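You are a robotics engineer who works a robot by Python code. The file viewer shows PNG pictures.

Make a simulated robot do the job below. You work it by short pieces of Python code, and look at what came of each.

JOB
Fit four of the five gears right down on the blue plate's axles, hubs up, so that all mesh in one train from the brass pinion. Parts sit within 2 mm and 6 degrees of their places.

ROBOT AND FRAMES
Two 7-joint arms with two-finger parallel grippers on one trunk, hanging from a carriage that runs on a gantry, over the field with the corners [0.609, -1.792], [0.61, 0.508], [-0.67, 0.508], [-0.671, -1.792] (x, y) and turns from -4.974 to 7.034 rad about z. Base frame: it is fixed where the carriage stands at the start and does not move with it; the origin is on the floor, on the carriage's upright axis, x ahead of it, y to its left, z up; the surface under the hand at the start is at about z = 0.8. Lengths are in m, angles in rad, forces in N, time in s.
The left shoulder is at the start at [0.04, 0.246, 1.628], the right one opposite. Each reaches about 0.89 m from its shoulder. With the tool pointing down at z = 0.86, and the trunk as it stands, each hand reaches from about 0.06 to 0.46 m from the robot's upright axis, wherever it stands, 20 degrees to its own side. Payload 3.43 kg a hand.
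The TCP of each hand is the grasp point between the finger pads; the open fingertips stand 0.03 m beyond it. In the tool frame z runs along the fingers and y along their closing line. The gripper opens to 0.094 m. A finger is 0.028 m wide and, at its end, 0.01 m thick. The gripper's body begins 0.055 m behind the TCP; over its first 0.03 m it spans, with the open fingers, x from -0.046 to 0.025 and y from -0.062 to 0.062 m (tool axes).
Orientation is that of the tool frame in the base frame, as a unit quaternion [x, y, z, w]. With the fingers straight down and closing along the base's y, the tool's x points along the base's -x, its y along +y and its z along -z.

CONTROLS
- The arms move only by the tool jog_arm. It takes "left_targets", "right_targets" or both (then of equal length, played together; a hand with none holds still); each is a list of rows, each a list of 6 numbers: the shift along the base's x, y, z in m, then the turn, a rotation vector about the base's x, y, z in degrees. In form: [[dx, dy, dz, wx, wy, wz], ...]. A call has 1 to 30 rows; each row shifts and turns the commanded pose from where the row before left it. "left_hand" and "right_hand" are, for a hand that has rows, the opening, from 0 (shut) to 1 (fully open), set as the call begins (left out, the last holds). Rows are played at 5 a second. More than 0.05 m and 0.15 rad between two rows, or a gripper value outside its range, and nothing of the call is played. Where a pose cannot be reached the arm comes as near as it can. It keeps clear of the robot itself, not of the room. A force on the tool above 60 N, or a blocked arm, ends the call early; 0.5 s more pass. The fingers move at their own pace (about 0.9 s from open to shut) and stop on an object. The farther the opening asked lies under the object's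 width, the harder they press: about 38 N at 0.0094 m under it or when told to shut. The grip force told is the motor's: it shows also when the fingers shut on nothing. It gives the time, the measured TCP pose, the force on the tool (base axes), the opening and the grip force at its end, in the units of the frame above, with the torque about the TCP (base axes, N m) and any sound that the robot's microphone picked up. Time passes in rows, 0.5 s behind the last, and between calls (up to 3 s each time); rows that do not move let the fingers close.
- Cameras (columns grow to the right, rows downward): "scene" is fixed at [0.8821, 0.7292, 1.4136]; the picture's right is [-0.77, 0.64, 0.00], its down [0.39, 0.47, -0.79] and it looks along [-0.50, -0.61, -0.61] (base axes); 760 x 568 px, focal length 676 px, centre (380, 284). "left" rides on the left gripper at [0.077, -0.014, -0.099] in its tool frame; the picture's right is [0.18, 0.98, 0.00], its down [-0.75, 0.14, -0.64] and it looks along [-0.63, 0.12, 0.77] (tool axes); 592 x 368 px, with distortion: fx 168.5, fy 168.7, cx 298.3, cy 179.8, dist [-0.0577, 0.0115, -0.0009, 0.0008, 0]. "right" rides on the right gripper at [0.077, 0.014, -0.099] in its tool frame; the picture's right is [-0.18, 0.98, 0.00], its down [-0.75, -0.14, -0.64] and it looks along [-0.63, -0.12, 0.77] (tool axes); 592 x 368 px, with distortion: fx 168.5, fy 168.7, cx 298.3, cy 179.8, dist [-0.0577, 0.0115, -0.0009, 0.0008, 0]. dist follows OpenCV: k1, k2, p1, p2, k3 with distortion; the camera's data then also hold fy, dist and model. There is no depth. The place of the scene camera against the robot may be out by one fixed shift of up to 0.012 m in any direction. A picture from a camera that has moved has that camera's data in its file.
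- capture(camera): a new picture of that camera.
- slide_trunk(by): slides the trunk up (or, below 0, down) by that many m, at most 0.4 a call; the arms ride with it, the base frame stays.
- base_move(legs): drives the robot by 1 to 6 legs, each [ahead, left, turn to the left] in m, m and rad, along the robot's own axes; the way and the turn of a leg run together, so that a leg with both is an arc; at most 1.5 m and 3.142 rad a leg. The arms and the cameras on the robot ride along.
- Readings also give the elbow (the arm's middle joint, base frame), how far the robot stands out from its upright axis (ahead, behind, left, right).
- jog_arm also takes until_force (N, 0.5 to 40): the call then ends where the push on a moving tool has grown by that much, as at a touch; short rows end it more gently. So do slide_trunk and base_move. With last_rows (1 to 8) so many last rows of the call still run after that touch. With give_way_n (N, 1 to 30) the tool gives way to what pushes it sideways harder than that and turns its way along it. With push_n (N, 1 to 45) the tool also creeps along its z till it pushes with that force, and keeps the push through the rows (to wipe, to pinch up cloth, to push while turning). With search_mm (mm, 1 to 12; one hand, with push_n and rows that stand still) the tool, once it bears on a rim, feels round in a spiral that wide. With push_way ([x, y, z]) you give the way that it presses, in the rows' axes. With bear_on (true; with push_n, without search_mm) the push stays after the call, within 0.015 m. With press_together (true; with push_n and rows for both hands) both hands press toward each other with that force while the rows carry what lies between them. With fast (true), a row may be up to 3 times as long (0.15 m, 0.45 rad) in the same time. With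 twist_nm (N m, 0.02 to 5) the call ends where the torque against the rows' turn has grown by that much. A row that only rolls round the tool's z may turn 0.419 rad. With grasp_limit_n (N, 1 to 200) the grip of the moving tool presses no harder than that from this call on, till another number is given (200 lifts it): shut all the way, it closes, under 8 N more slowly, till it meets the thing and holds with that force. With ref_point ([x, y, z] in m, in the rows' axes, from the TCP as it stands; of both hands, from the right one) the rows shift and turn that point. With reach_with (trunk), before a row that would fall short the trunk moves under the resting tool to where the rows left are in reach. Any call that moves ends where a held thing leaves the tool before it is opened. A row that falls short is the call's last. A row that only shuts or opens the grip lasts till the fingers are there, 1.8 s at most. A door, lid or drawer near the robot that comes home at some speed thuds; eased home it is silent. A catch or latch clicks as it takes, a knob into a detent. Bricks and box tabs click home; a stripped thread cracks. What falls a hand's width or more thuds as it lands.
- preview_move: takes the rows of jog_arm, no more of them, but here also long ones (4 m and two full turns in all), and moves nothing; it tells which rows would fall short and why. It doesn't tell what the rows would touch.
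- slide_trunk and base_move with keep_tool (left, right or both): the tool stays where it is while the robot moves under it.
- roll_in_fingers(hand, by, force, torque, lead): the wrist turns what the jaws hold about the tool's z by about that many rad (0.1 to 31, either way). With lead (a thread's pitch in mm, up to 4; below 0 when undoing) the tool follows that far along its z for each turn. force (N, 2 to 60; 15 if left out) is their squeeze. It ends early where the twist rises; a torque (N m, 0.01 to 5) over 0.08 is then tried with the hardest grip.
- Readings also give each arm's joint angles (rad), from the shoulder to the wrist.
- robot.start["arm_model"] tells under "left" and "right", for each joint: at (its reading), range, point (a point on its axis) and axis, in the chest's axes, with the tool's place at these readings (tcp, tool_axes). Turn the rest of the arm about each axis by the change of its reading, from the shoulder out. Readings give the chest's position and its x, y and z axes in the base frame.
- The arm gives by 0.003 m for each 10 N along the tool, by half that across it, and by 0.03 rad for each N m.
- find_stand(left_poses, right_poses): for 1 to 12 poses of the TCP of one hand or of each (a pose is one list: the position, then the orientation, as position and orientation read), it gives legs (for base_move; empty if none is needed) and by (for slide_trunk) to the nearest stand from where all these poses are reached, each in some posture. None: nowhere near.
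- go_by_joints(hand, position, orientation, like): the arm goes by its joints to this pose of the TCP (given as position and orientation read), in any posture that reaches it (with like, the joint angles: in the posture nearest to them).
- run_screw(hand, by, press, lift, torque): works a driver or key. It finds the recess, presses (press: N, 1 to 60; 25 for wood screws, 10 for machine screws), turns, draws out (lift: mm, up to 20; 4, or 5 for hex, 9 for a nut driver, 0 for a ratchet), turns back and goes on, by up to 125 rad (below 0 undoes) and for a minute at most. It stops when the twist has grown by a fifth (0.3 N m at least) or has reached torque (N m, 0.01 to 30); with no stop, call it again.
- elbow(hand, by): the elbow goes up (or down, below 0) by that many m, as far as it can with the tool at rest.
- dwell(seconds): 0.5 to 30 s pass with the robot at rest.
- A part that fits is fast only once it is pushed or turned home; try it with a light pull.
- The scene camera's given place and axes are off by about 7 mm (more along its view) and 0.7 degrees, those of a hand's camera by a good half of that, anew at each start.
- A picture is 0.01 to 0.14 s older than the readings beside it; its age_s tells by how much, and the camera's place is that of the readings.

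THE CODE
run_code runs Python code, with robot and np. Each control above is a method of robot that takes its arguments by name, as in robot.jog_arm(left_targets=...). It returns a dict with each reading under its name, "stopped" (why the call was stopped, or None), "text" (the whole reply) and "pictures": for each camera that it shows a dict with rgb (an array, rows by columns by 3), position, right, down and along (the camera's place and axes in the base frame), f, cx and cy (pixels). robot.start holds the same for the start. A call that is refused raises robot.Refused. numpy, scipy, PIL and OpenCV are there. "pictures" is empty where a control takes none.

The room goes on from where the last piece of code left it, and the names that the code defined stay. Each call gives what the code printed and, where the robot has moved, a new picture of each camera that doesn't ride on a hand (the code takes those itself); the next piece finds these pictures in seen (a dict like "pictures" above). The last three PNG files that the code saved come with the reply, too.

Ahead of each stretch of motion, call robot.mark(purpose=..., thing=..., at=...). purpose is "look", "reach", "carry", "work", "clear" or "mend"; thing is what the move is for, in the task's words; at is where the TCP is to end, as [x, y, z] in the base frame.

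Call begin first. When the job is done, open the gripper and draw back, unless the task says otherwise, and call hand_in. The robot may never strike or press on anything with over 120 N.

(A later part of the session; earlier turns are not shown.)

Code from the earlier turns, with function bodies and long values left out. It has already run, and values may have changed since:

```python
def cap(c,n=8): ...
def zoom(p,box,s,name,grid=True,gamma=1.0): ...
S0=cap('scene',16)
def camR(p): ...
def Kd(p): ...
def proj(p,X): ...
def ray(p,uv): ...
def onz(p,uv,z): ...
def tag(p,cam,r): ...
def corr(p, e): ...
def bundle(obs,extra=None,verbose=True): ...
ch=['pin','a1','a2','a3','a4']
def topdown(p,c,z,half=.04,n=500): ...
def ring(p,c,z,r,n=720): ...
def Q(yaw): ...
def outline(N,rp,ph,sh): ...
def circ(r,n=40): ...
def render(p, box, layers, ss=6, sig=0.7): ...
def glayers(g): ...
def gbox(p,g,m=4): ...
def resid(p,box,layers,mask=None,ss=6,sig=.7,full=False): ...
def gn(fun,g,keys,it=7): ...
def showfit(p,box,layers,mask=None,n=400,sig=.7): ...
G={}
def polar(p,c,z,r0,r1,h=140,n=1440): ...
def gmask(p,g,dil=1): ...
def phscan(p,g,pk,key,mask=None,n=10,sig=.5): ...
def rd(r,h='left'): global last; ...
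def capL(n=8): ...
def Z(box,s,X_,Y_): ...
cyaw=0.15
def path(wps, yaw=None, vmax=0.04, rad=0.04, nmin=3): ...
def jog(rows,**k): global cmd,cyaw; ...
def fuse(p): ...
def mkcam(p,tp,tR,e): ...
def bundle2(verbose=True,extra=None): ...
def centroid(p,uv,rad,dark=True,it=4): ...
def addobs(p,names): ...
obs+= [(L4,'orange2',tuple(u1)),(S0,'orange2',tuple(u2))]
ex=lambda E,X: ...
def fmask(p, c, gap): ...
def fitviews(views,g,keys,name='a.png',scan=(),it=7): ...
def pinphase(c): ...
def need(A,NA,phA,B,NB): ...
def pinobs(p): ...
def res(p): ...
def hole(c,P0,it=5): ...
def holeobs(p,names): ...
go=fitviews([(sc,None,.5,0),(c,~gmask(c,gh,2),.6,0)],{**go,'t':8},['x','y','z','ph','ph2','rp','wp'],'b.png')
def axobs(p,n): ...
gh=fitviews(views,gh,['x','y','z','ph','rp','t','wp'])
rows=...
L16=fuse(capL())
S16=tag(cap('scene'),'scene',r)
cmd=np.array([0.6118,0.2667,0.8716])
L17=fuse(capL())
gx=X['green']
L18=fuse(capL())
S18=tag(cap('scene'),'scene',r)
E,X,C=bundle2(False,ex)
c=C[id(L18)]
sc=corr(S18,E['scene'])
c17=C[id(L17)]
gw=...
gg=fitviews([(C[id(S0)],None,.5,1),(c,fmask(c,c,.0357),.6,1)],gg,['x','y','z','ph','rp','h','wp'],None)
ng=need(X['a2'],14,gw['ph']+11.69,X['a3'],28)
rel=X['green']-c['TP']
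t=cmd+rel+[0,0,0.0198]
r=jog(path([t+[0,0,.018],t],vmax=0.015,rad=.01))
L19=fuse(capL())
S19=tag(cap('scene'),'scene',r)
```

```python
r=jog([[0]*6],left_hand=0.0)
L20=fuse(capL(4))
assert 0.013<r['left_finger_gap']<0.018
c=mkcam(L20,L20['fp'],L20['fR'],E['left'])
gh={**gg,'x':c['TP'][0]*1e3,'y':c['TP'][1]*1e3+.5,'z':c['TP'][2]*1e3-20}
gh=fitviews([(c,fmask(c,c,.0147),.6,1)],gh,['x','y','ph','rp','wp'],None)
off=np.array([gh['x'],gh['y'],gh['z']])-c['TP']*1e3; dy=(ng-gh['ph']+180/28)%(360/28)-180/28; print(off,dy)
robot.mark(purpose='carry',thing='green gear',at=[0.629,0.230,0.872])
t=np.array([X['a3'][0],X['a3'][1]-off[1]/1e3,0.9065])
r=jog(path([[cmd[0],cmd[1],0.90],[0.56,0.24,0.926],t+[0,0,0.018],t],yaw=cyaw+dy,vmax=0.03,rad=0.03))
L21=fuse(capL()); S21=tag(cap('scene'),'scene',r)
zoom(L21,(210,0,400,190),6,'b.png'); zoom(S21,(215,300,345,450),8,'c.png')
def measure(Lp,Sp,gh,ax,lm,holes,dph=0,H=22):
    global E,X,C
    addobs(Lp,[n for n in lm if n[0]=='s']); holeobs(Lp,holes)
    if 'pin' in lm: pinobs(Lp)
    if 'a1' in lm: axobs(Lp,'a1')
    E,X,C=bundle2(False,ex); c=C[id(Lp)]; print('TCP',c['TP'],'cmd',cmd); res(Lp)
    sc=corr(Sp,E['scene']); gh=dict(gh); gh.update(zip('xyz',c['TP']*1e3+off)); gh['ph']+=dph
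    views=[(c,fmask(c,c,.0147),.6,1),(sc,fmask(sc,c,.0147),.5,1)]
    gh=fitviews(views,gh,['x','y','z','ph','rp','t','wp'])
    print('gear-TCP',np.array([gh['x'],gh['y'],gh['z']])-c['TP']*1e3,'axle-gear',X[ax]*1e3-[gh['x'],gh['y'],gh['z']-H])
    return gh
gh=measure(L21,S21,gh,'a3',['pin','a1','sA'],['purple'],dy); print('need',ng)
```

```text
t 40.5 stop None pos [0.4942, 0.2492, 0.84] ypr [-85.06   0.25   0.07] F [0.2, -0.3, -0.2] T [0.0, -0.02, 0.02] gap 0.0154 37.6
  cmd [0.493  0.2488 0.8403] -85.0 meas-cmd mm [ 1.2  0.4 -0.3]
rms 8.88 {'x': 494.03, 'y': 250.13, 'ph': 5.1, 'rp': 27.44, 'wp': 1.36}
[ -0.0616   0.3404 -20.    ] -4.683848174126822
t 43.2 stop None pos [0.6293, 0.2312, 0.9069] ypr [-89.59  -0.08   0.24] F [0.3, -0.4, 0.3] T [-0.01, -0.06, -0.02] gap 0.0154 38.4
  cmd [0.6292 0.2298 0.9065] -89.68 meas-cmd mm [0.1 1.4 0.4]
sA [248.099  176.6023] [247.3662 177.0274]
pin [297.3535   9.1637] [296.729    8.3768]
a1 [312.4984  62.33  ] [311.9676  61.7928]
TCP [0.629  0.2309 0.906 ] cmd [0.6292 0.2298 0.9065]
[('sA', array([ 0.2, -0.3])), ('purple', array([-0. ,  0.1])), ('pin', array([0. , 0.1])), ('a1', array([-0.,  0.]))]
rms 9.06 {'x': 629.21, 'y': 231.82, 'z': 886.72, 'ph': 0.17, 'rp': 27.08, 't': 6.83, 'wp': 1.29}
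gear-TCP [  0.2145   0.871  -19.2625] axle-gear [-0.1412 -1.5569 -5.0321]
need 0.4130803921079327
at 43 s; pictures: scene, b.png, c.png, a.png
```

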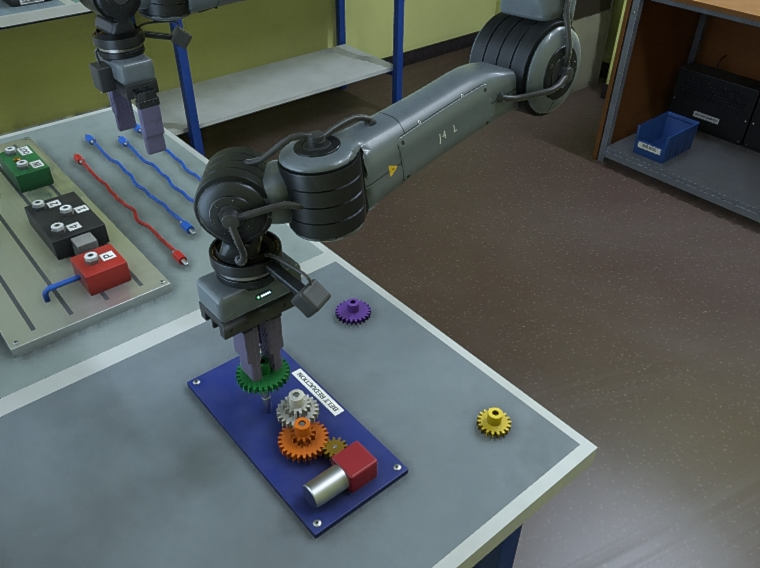

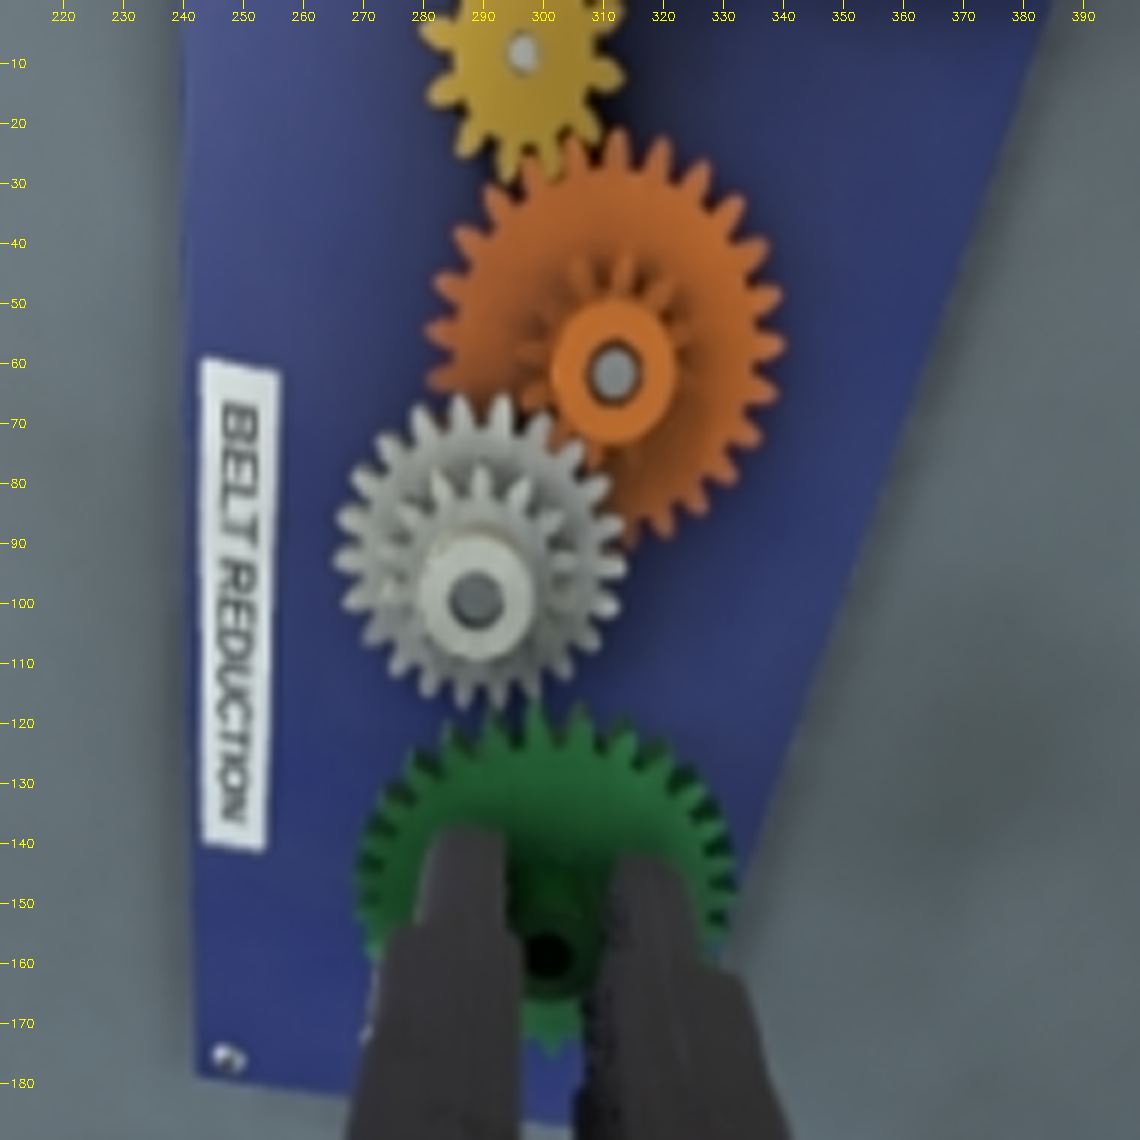

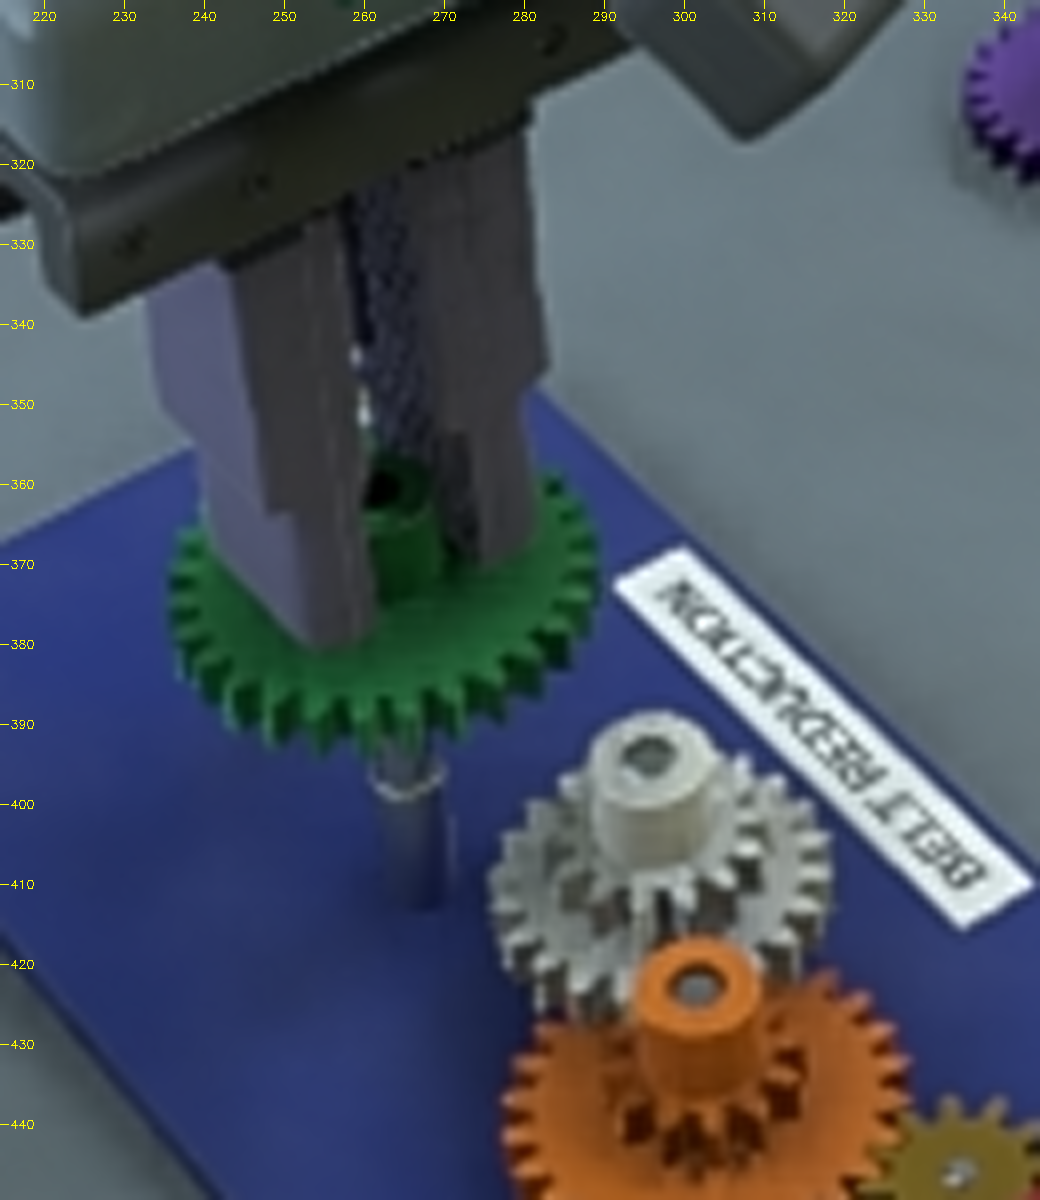

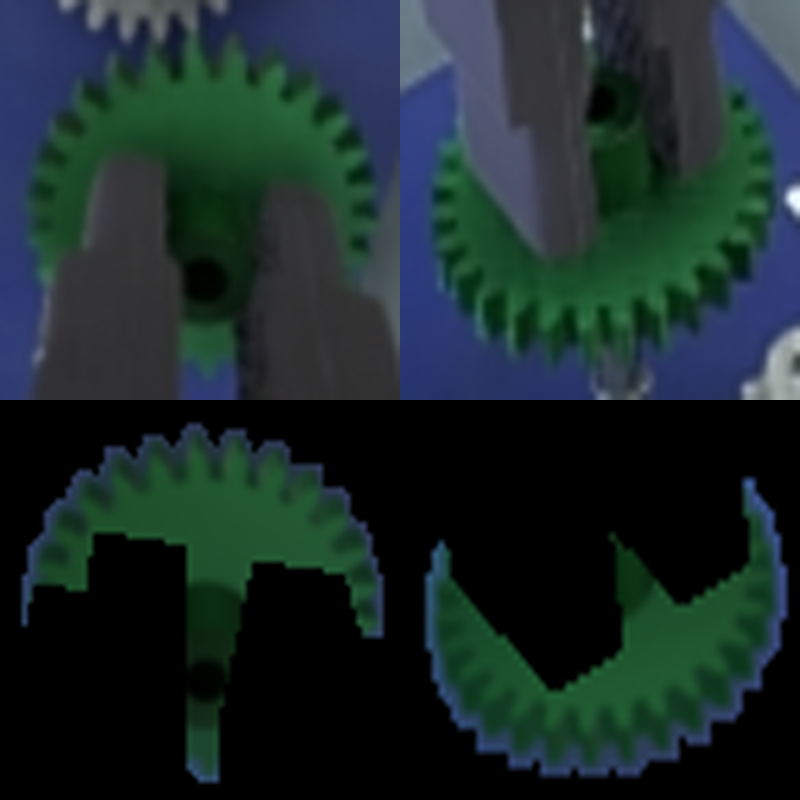

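```python
rows=[[0.0,-0.0014,-0.0015,0,0,0.2],[0,0,-0.002,0,0,0],[0,0,-0.002,0,0,0],[0,0,-0.002,0,0,0],[0,0,-0.002,0,0,0]]+[[0,0,-0.004,0,0,0]]*4+[[0,0,-0.002,0,0,0]]*7
r=jog(rows,until_force=7)
L22=fuse(capL()); S22=tag(cap('scene'),'scene',r); print(L22['fp'])
zoom(L22,(230,50,380,190),8,'b.png'); zoom(S22,(215,320,345,450),8,'c.png')
```

```text
t 44.8 stop stopped in row 6 (left hand): the force on the tool changed by as much as was asked; the commanded pose now lies on the row's line, as far along as the tool got pos [0.6304, 0.2295, 0.9016] ypr [-89.68   0.     0.49] F [-1.0, 3.3, -0.7] T [0.11, 0.03, 0.0] gap 0.0154 37.8
  cmd [0.6292 0.2284 0.867 ] -89.48 meas-cmd mm [ 1.2  1.1 34.6]
[0.6292 0.2303 0.9009]
at 45 s; pictures: scene, b.png, c.png
```

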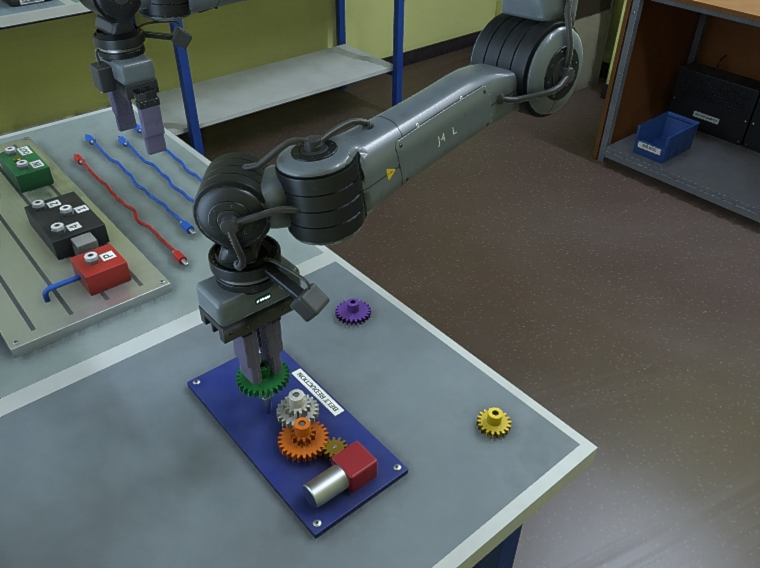

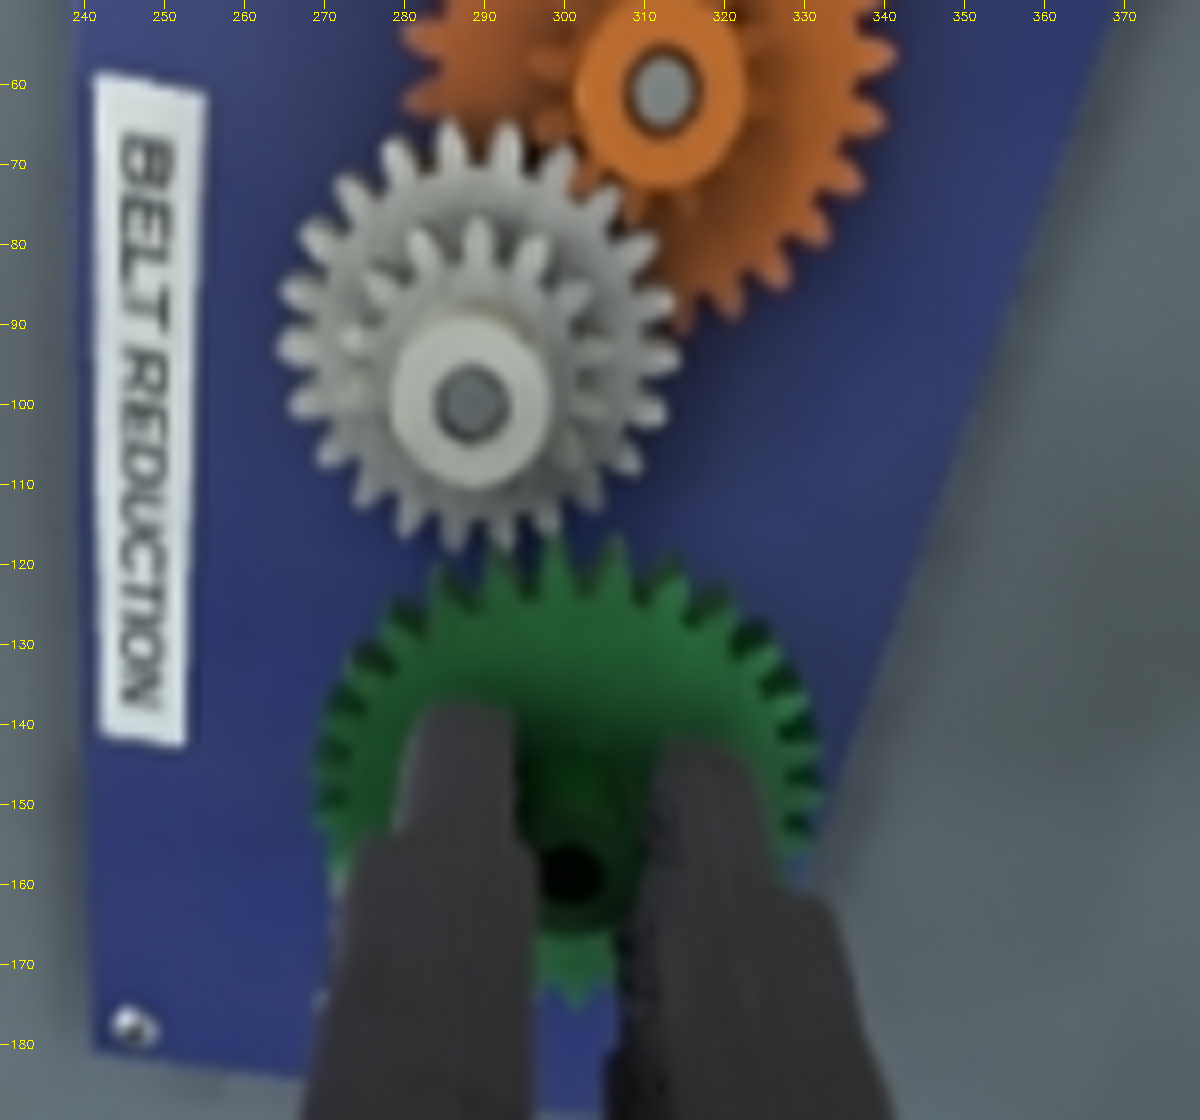

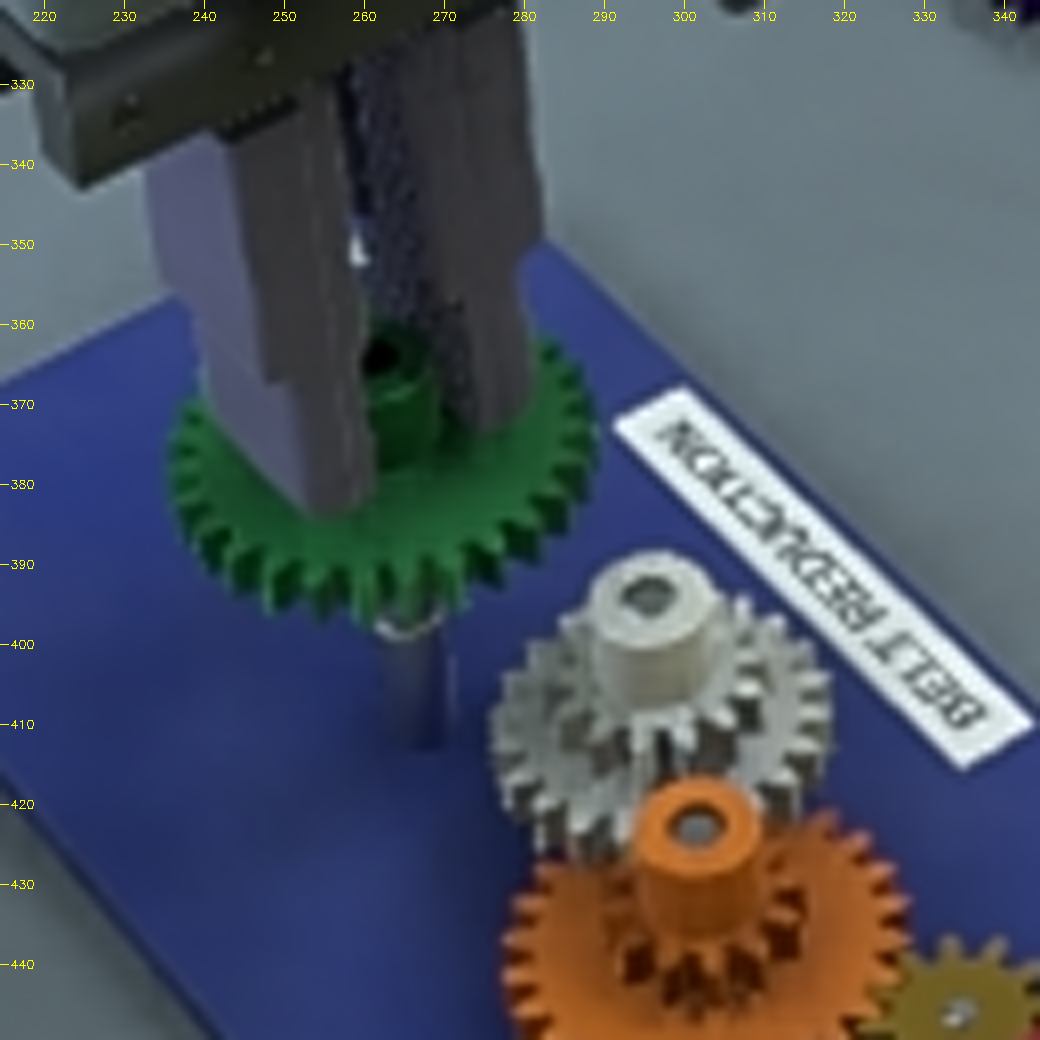

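```python
cmd[2]=0.9009
off=np.array([0.2,0.8,-19.3])
gh=measure(L22,S22,gh,'a3',['pin','a1','sA'],['purple'],0.2)
```

```text
sA [246.7847 178.6797] [246.2641 177.7129]
pin [296.8928   6.8431] [296.7103   5.8229]
a1 [312.4753  61.6682] [312.3786  60.9753]
TCP [0.6295 0.2298 0.901 ] cmd [0.6292 0.2284 0.9009]
[('sA', array([0.2, 0.5])), ('purple', array([ 0.1, -0.2])), ('pin', array([-0.,  0.])), ('a1', array([-0.1, -0.1]))]
rms 8.92 {'x': 629.57, 'y': 230.68, 'z': 881.06, 'ph': 0.42, 'rp': 27.14, 't': 7.01, 'wp': 1.35}
gear-TCP [  0.0428   0.8631 -19.9073] axle-gear [-0.4989 -0.3366  0.6575]
at 45 s; pictures: a.png
```

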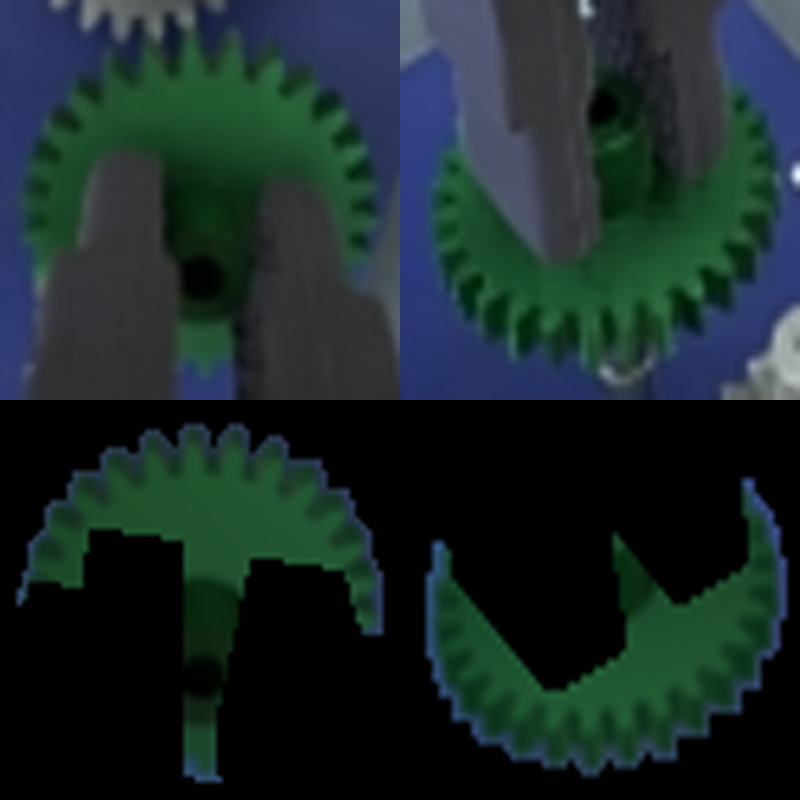

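```python
rows=[[-0.0004,0.0009,-0.0005,0,0,0],[0,0,-0.0015,0,0,0],[0,0,-0.002,0,0,0],[0,0,-0.002,0,0,0]]+[[0,0,-0.0035,0,0,0]]*4+[[0,0,-0.002,0,0,0]]*7
r=jog(rows,until_force=9)
L23=fuse(capL()); S23=tag(cap('scene'),'scene',r); print(L23['fp'])
zoom(L23,(230,50,380,190),8,'b.png'); zoom(S23,(215,320,345,450),8,'c.png')
```

```text
t 48.2 stop stopped in row 14 (left hand): the force on the tool changed by as much as was asked; the commanded pose now lies on the row's line, as far along as the tool got pos [0.63, 0.2298, 0.874] ypr [-89.51  -0.08   0.41] F [-0.7, 0.1, 0.2] T [-0.01, 0.01, -0.01] gap 0.0154 37.9
  cmd [0.6288 0.2293 0.8669] -89.48 meas-cmd mm [1.2 0.5 7.1]
[0.63   0.2298 0.8738]
at 48 s; pictures: scene, b.png, c.png
```

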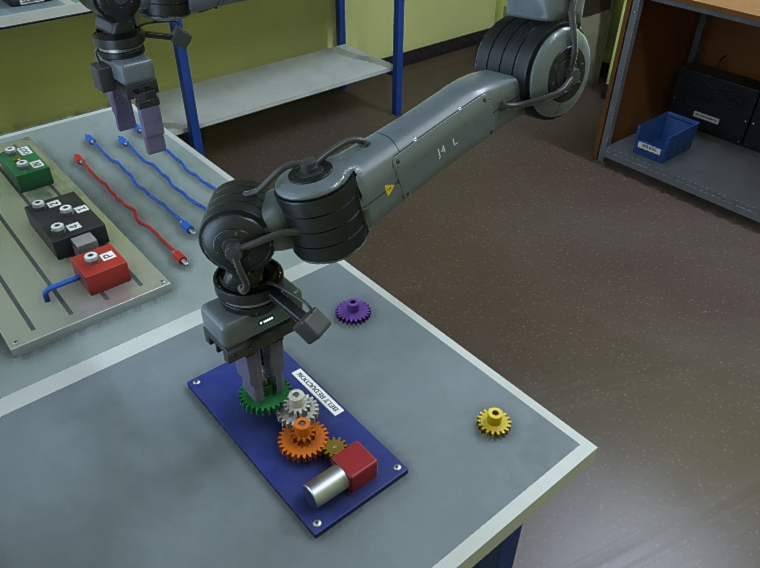

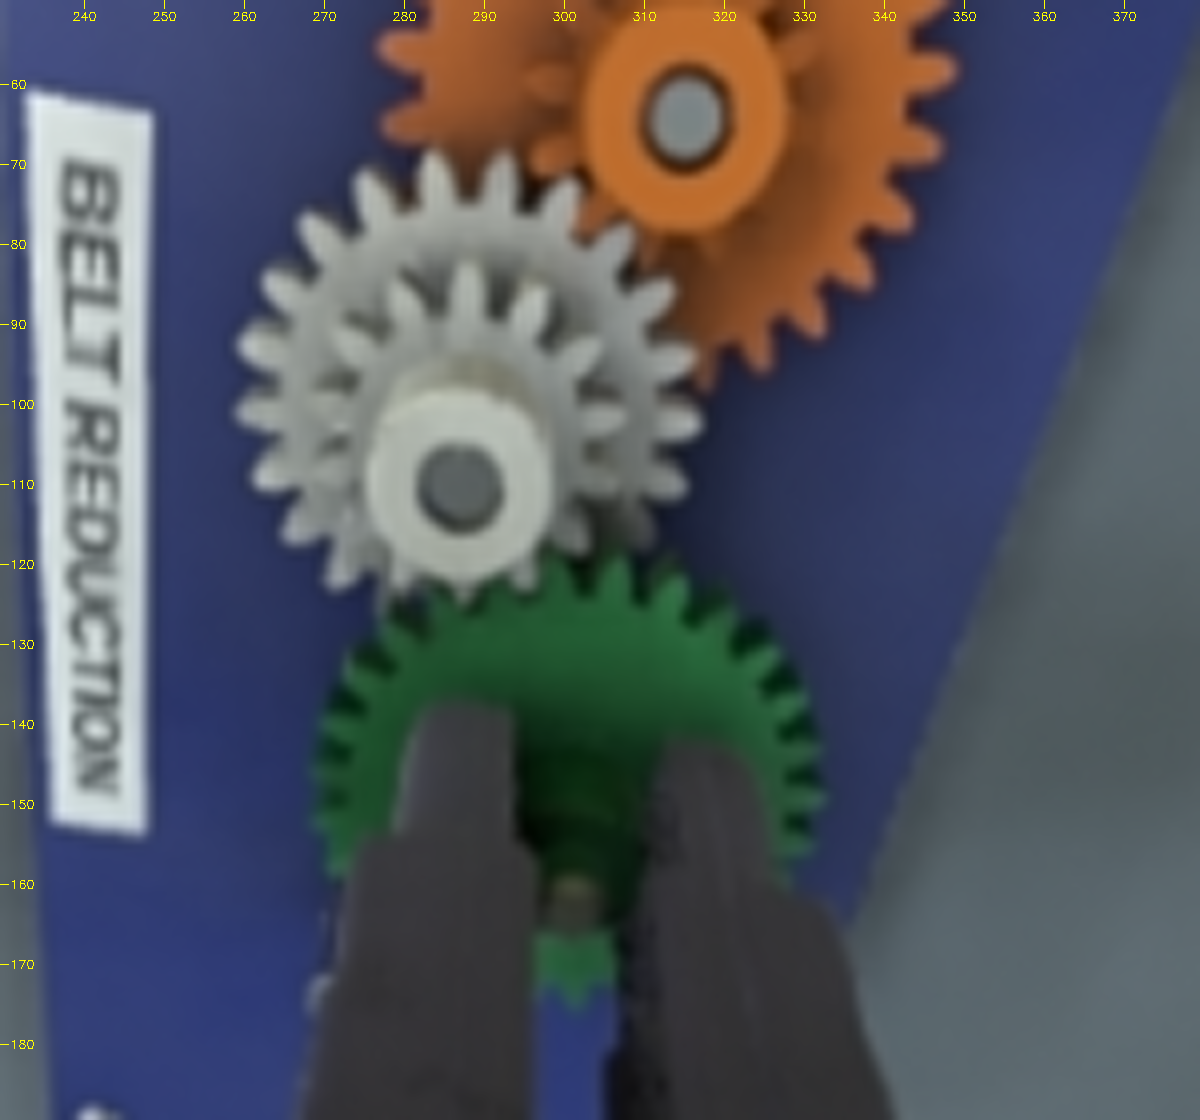

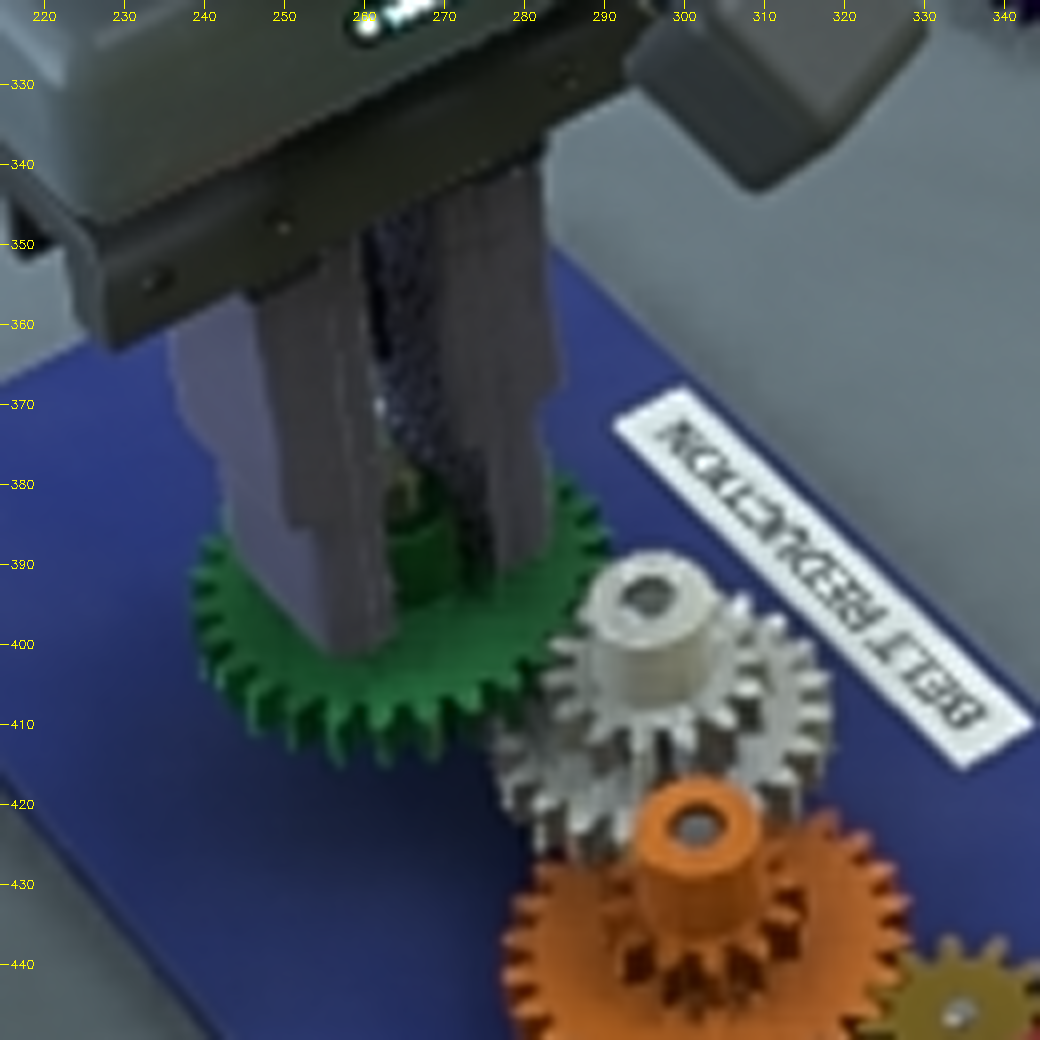

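```python
cmd=np.array([0.6297,0.2298,0.8735])
robot.mark(purpose='clear',thing='green gear',at=[0.629,0.230,0.91])
r=jog([[0]*6],left_hand=0.38)
L24=fuse(capL())
yx=X['yellow']
rows=path([[cmd[0],cmd[1],0.918],[yx[0],yx[1],0.908],[yx[0],yx[1],0.872]],yaw=-88,vmax=0.04,rad=0.025)
pv=robot.preview_move(left_targets=rows)['text']; print(pv); assert pv.startswith('every')
robot.mark(purpose='reach',thing='yellow gear',at=[0.4377,0.410,0.840])
r=jog(rows)
L25=fuse(capL()); S25=tag(cap('scene'),'scene',r)
zoom(L24,(230,50,380,190),6,'a.png'); zoom(L25,(200,30,480,220),5,'b.png'); zoom(S25,(220,335,360,475),8,'c.png')
```

```text
t 49.2 stop None pos [0.6303, 0.2293, 0.8741] ypr [-89.51  -0.08   0.41] F [0.8, -0.4, 0.2] T [-0.01, 0.04, -0.04] gap 0.0352 0.0
  cmd [0.6297 0.2298 0.8735] -89.48 meas-cmd mm [ 0.6 -0.5  0.6]
every row is in reach
t 52.2 stop None pos [0.4366, 0.4093, 0.8722] ypr [-88.22  -0.01  -0.32] F [0.4, -0.1, -0.8] T [-0.02, -0.02, 0.01] gap 0.0352 0.1
  cmd [0.4377 0.4103 0.872 ] -88.0 meas-cmd mm [-1.1 -1.   0.2]
at 52 s; pictures: scene, a.png, b.png, c.png
```

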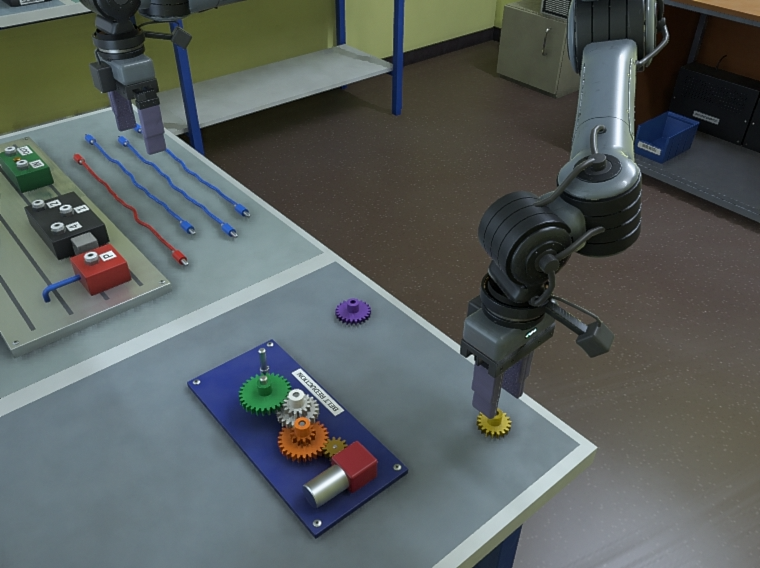

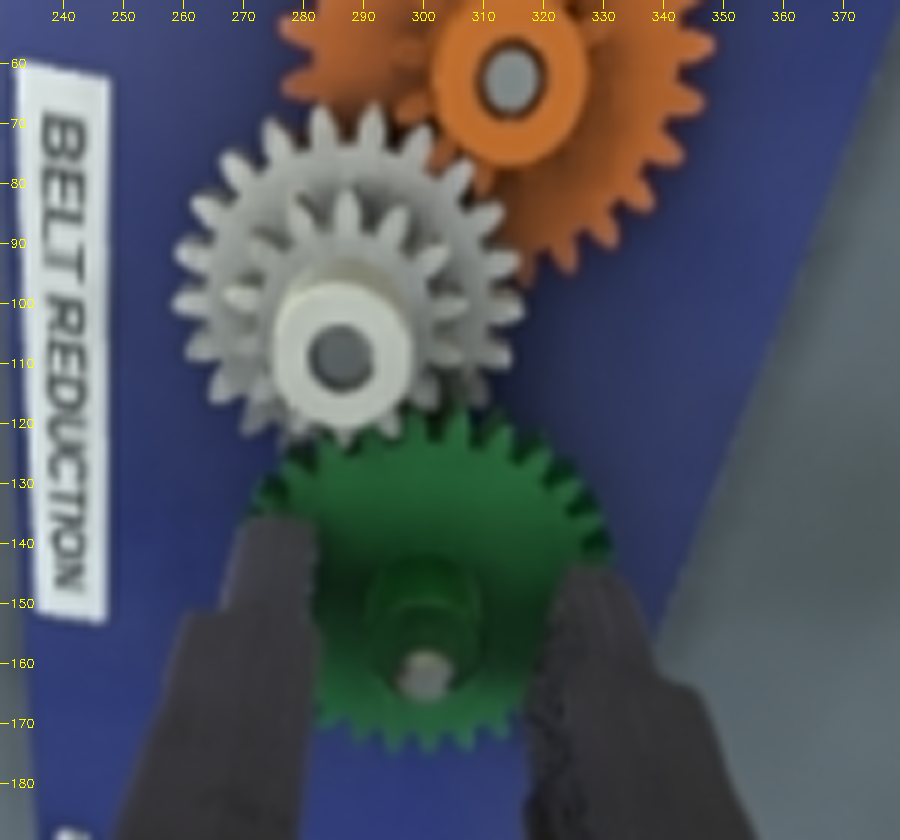

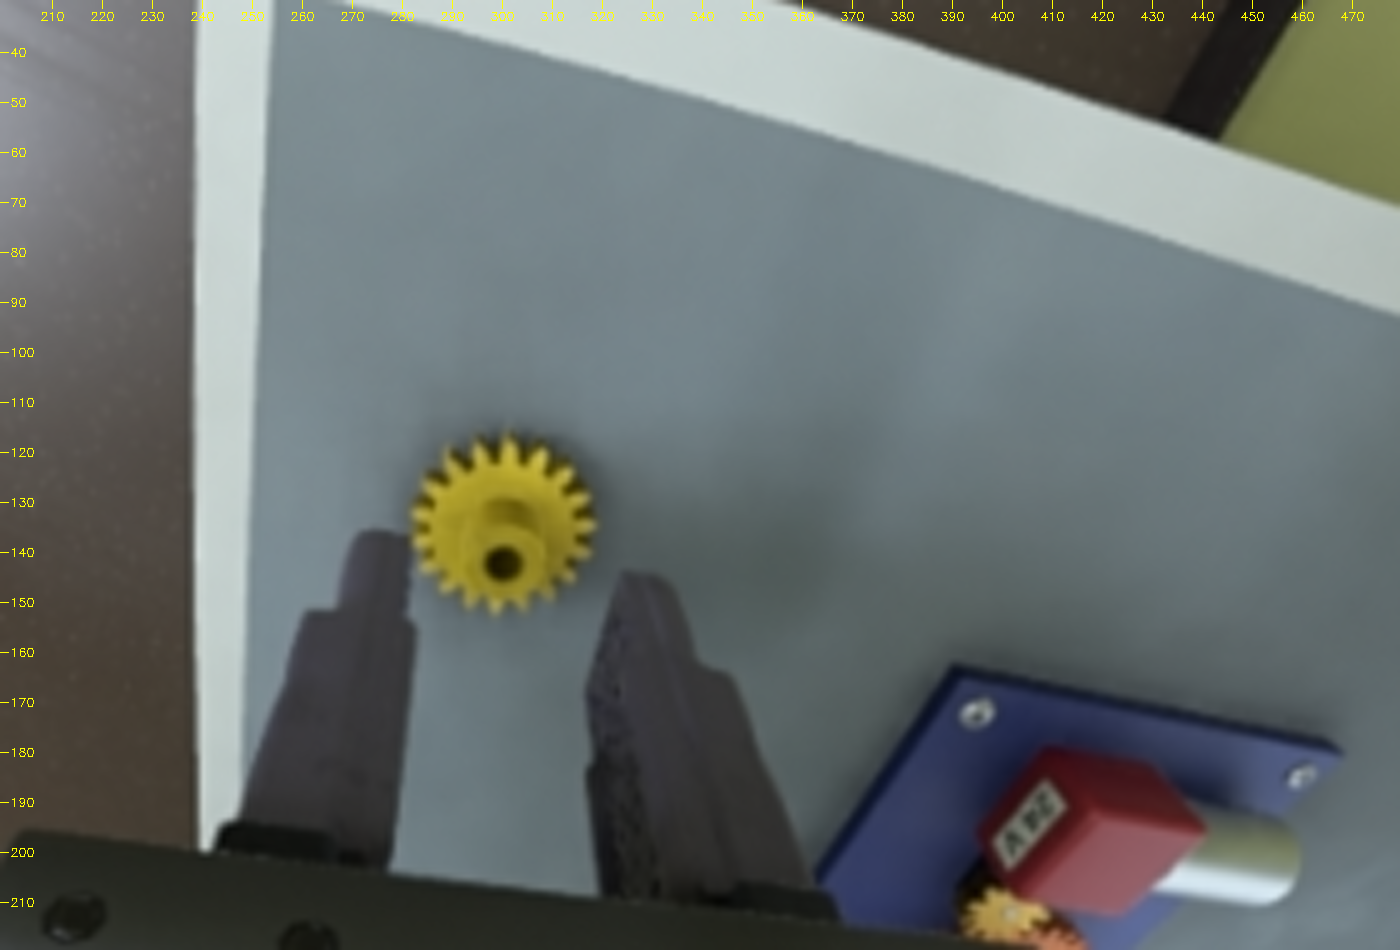

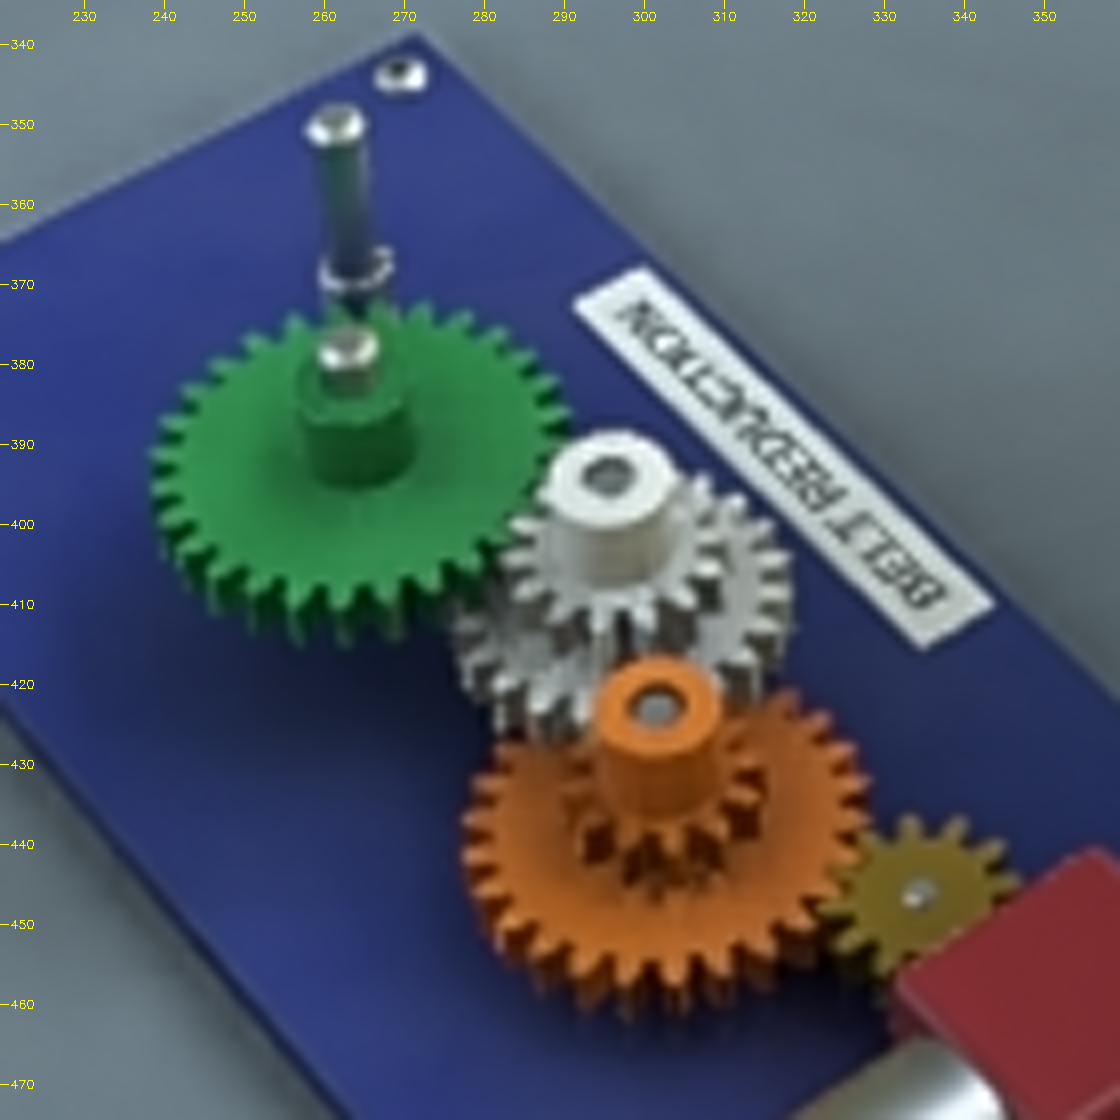

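```python
addobs(L24,['sA']); holeobs(L24,['purple'])
for n,xy in dict(a1=(511,80),a2=(341,358),a3=(426,678)).items(): obs.append((L24,n,Z((230,50),6,*xy)))
addobs(L25,['sC','sD']); holeobs(L25,['yellow'])
E,X,C=bundle2(False,ex); c=C[id(L25)]; print('TCP',c['TP'],'cmd',cmd); res(L24); res(L25)
for a,b in zip(ch,ch[1:]): print(a,b,np.linalg.norm((X[a]-X[b])[:2]),X[b])
sc=corr(S25,E['scene']); c24=C[id(L24)]
gg={**gh,'x':X['a3'][0]*1e3,'y':X['a3'][1]*1e3,'z':852.3,'rp':27.8}
gg=fitviews([(sc,~gmask(sc,gw,1),.5,0),(c24,fmask(c24,c24,.0352)&~gmask(c24,gw,0),.6,0)],gg,['x','y','z','ph','rp','wp'],'a.png')
gy={**G['yellow'],'x':X['yellow'][0]*1e3,'y':X['yellow'][1]*1e3,'z':X['yellow'][2]*1e3,'h':14}
gy=fitviews([(C[id(S0)],None,.5,1),(c,fmask(c,c,.0357),.6,1)],gy,['x','y','z','ph','rp','h','wp'],None)
ny=need(X['a3'],28,gg['ph'],X['a4'],18); print('need yellow',ny,'have',gy['ph'])
rel=X['yellow']-c['TP']; print(rel)
t=cmd+rel+[0,0,0.0198]
robot.mark(purpose='reach',thing='yellow gear',at=[float(v) for v in X['yellow']+[0,0,.0198]])
r=jog(path([t+[0,0,.018],t],vmax=0.015,rad=.01))
L26=fuse(capL())
zoom(L26,(240,80,370,190),8,'b.png')
```

```text
sA [241.39   190.0817] [240.8379 191.9037]
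sC [395.0008 172.0393] [395.0281 172.0161]
sD [459.6157 184.5675] [459.9608 185.0517]
TCP [0.4373 0.4103 0.8715] cmd [0.4377 0.4103 0.872 ]
[('sA', array([ 0.6, -1.2])), ('purple', array([-0.2,  0.2])), ('a1', array([0. , 0.2])), ('a2', array([ 0.1, -0.2])), ('a3', array([-0.3,  0.1]))]
[('sC', array([-0.1,  0.3])), ('sD', array([-0.1, -0.1])), ('yellow', array([ 0.2, -0.2]))]
pin a1 0.037733397112385846 [0.6261 0.2988 0.8412]
a1 a2 0.033719922700787115 [0.6119 0.2682 0.8505]
a2 a3 0.04160935259060744 [0.6293 0.2304 0.8597]
a3 a4 0.046211547243497096 [0.6063 0.1903 0.8597]
rms 12.46 {'x': 629.36, 'y': 230.2, 'z': 853.32, 'ph': 0.62, 'rp': 28.14, 'wp': 1.81}
rms 11.69 {'x': 437.47, 'y': 409.72, 'z': 819.61, 'ph': 17.73, 'rp': 17.94, 'h': 13.98, 'wp': 1.91}
need yellow 2.6889806983051585 have 17.73256765146746
[ 0.0001 -0.0003 -0.0515]
t 53.4 stop None pos [0.4383, 0.4089, 0.8404] ypr [-88.22  -0.08  -0.24] F [0.7, 0.0, -0.8] T [-0.03, 0.0, 0.02] gap 0.0352 0.2
  cmd [0.4378 0.41   0.8403] -88.0 meas-cmd mm [ 0.5 -1.1  0.1]
at 53 s; pictures: scene, a.png, b.png
```

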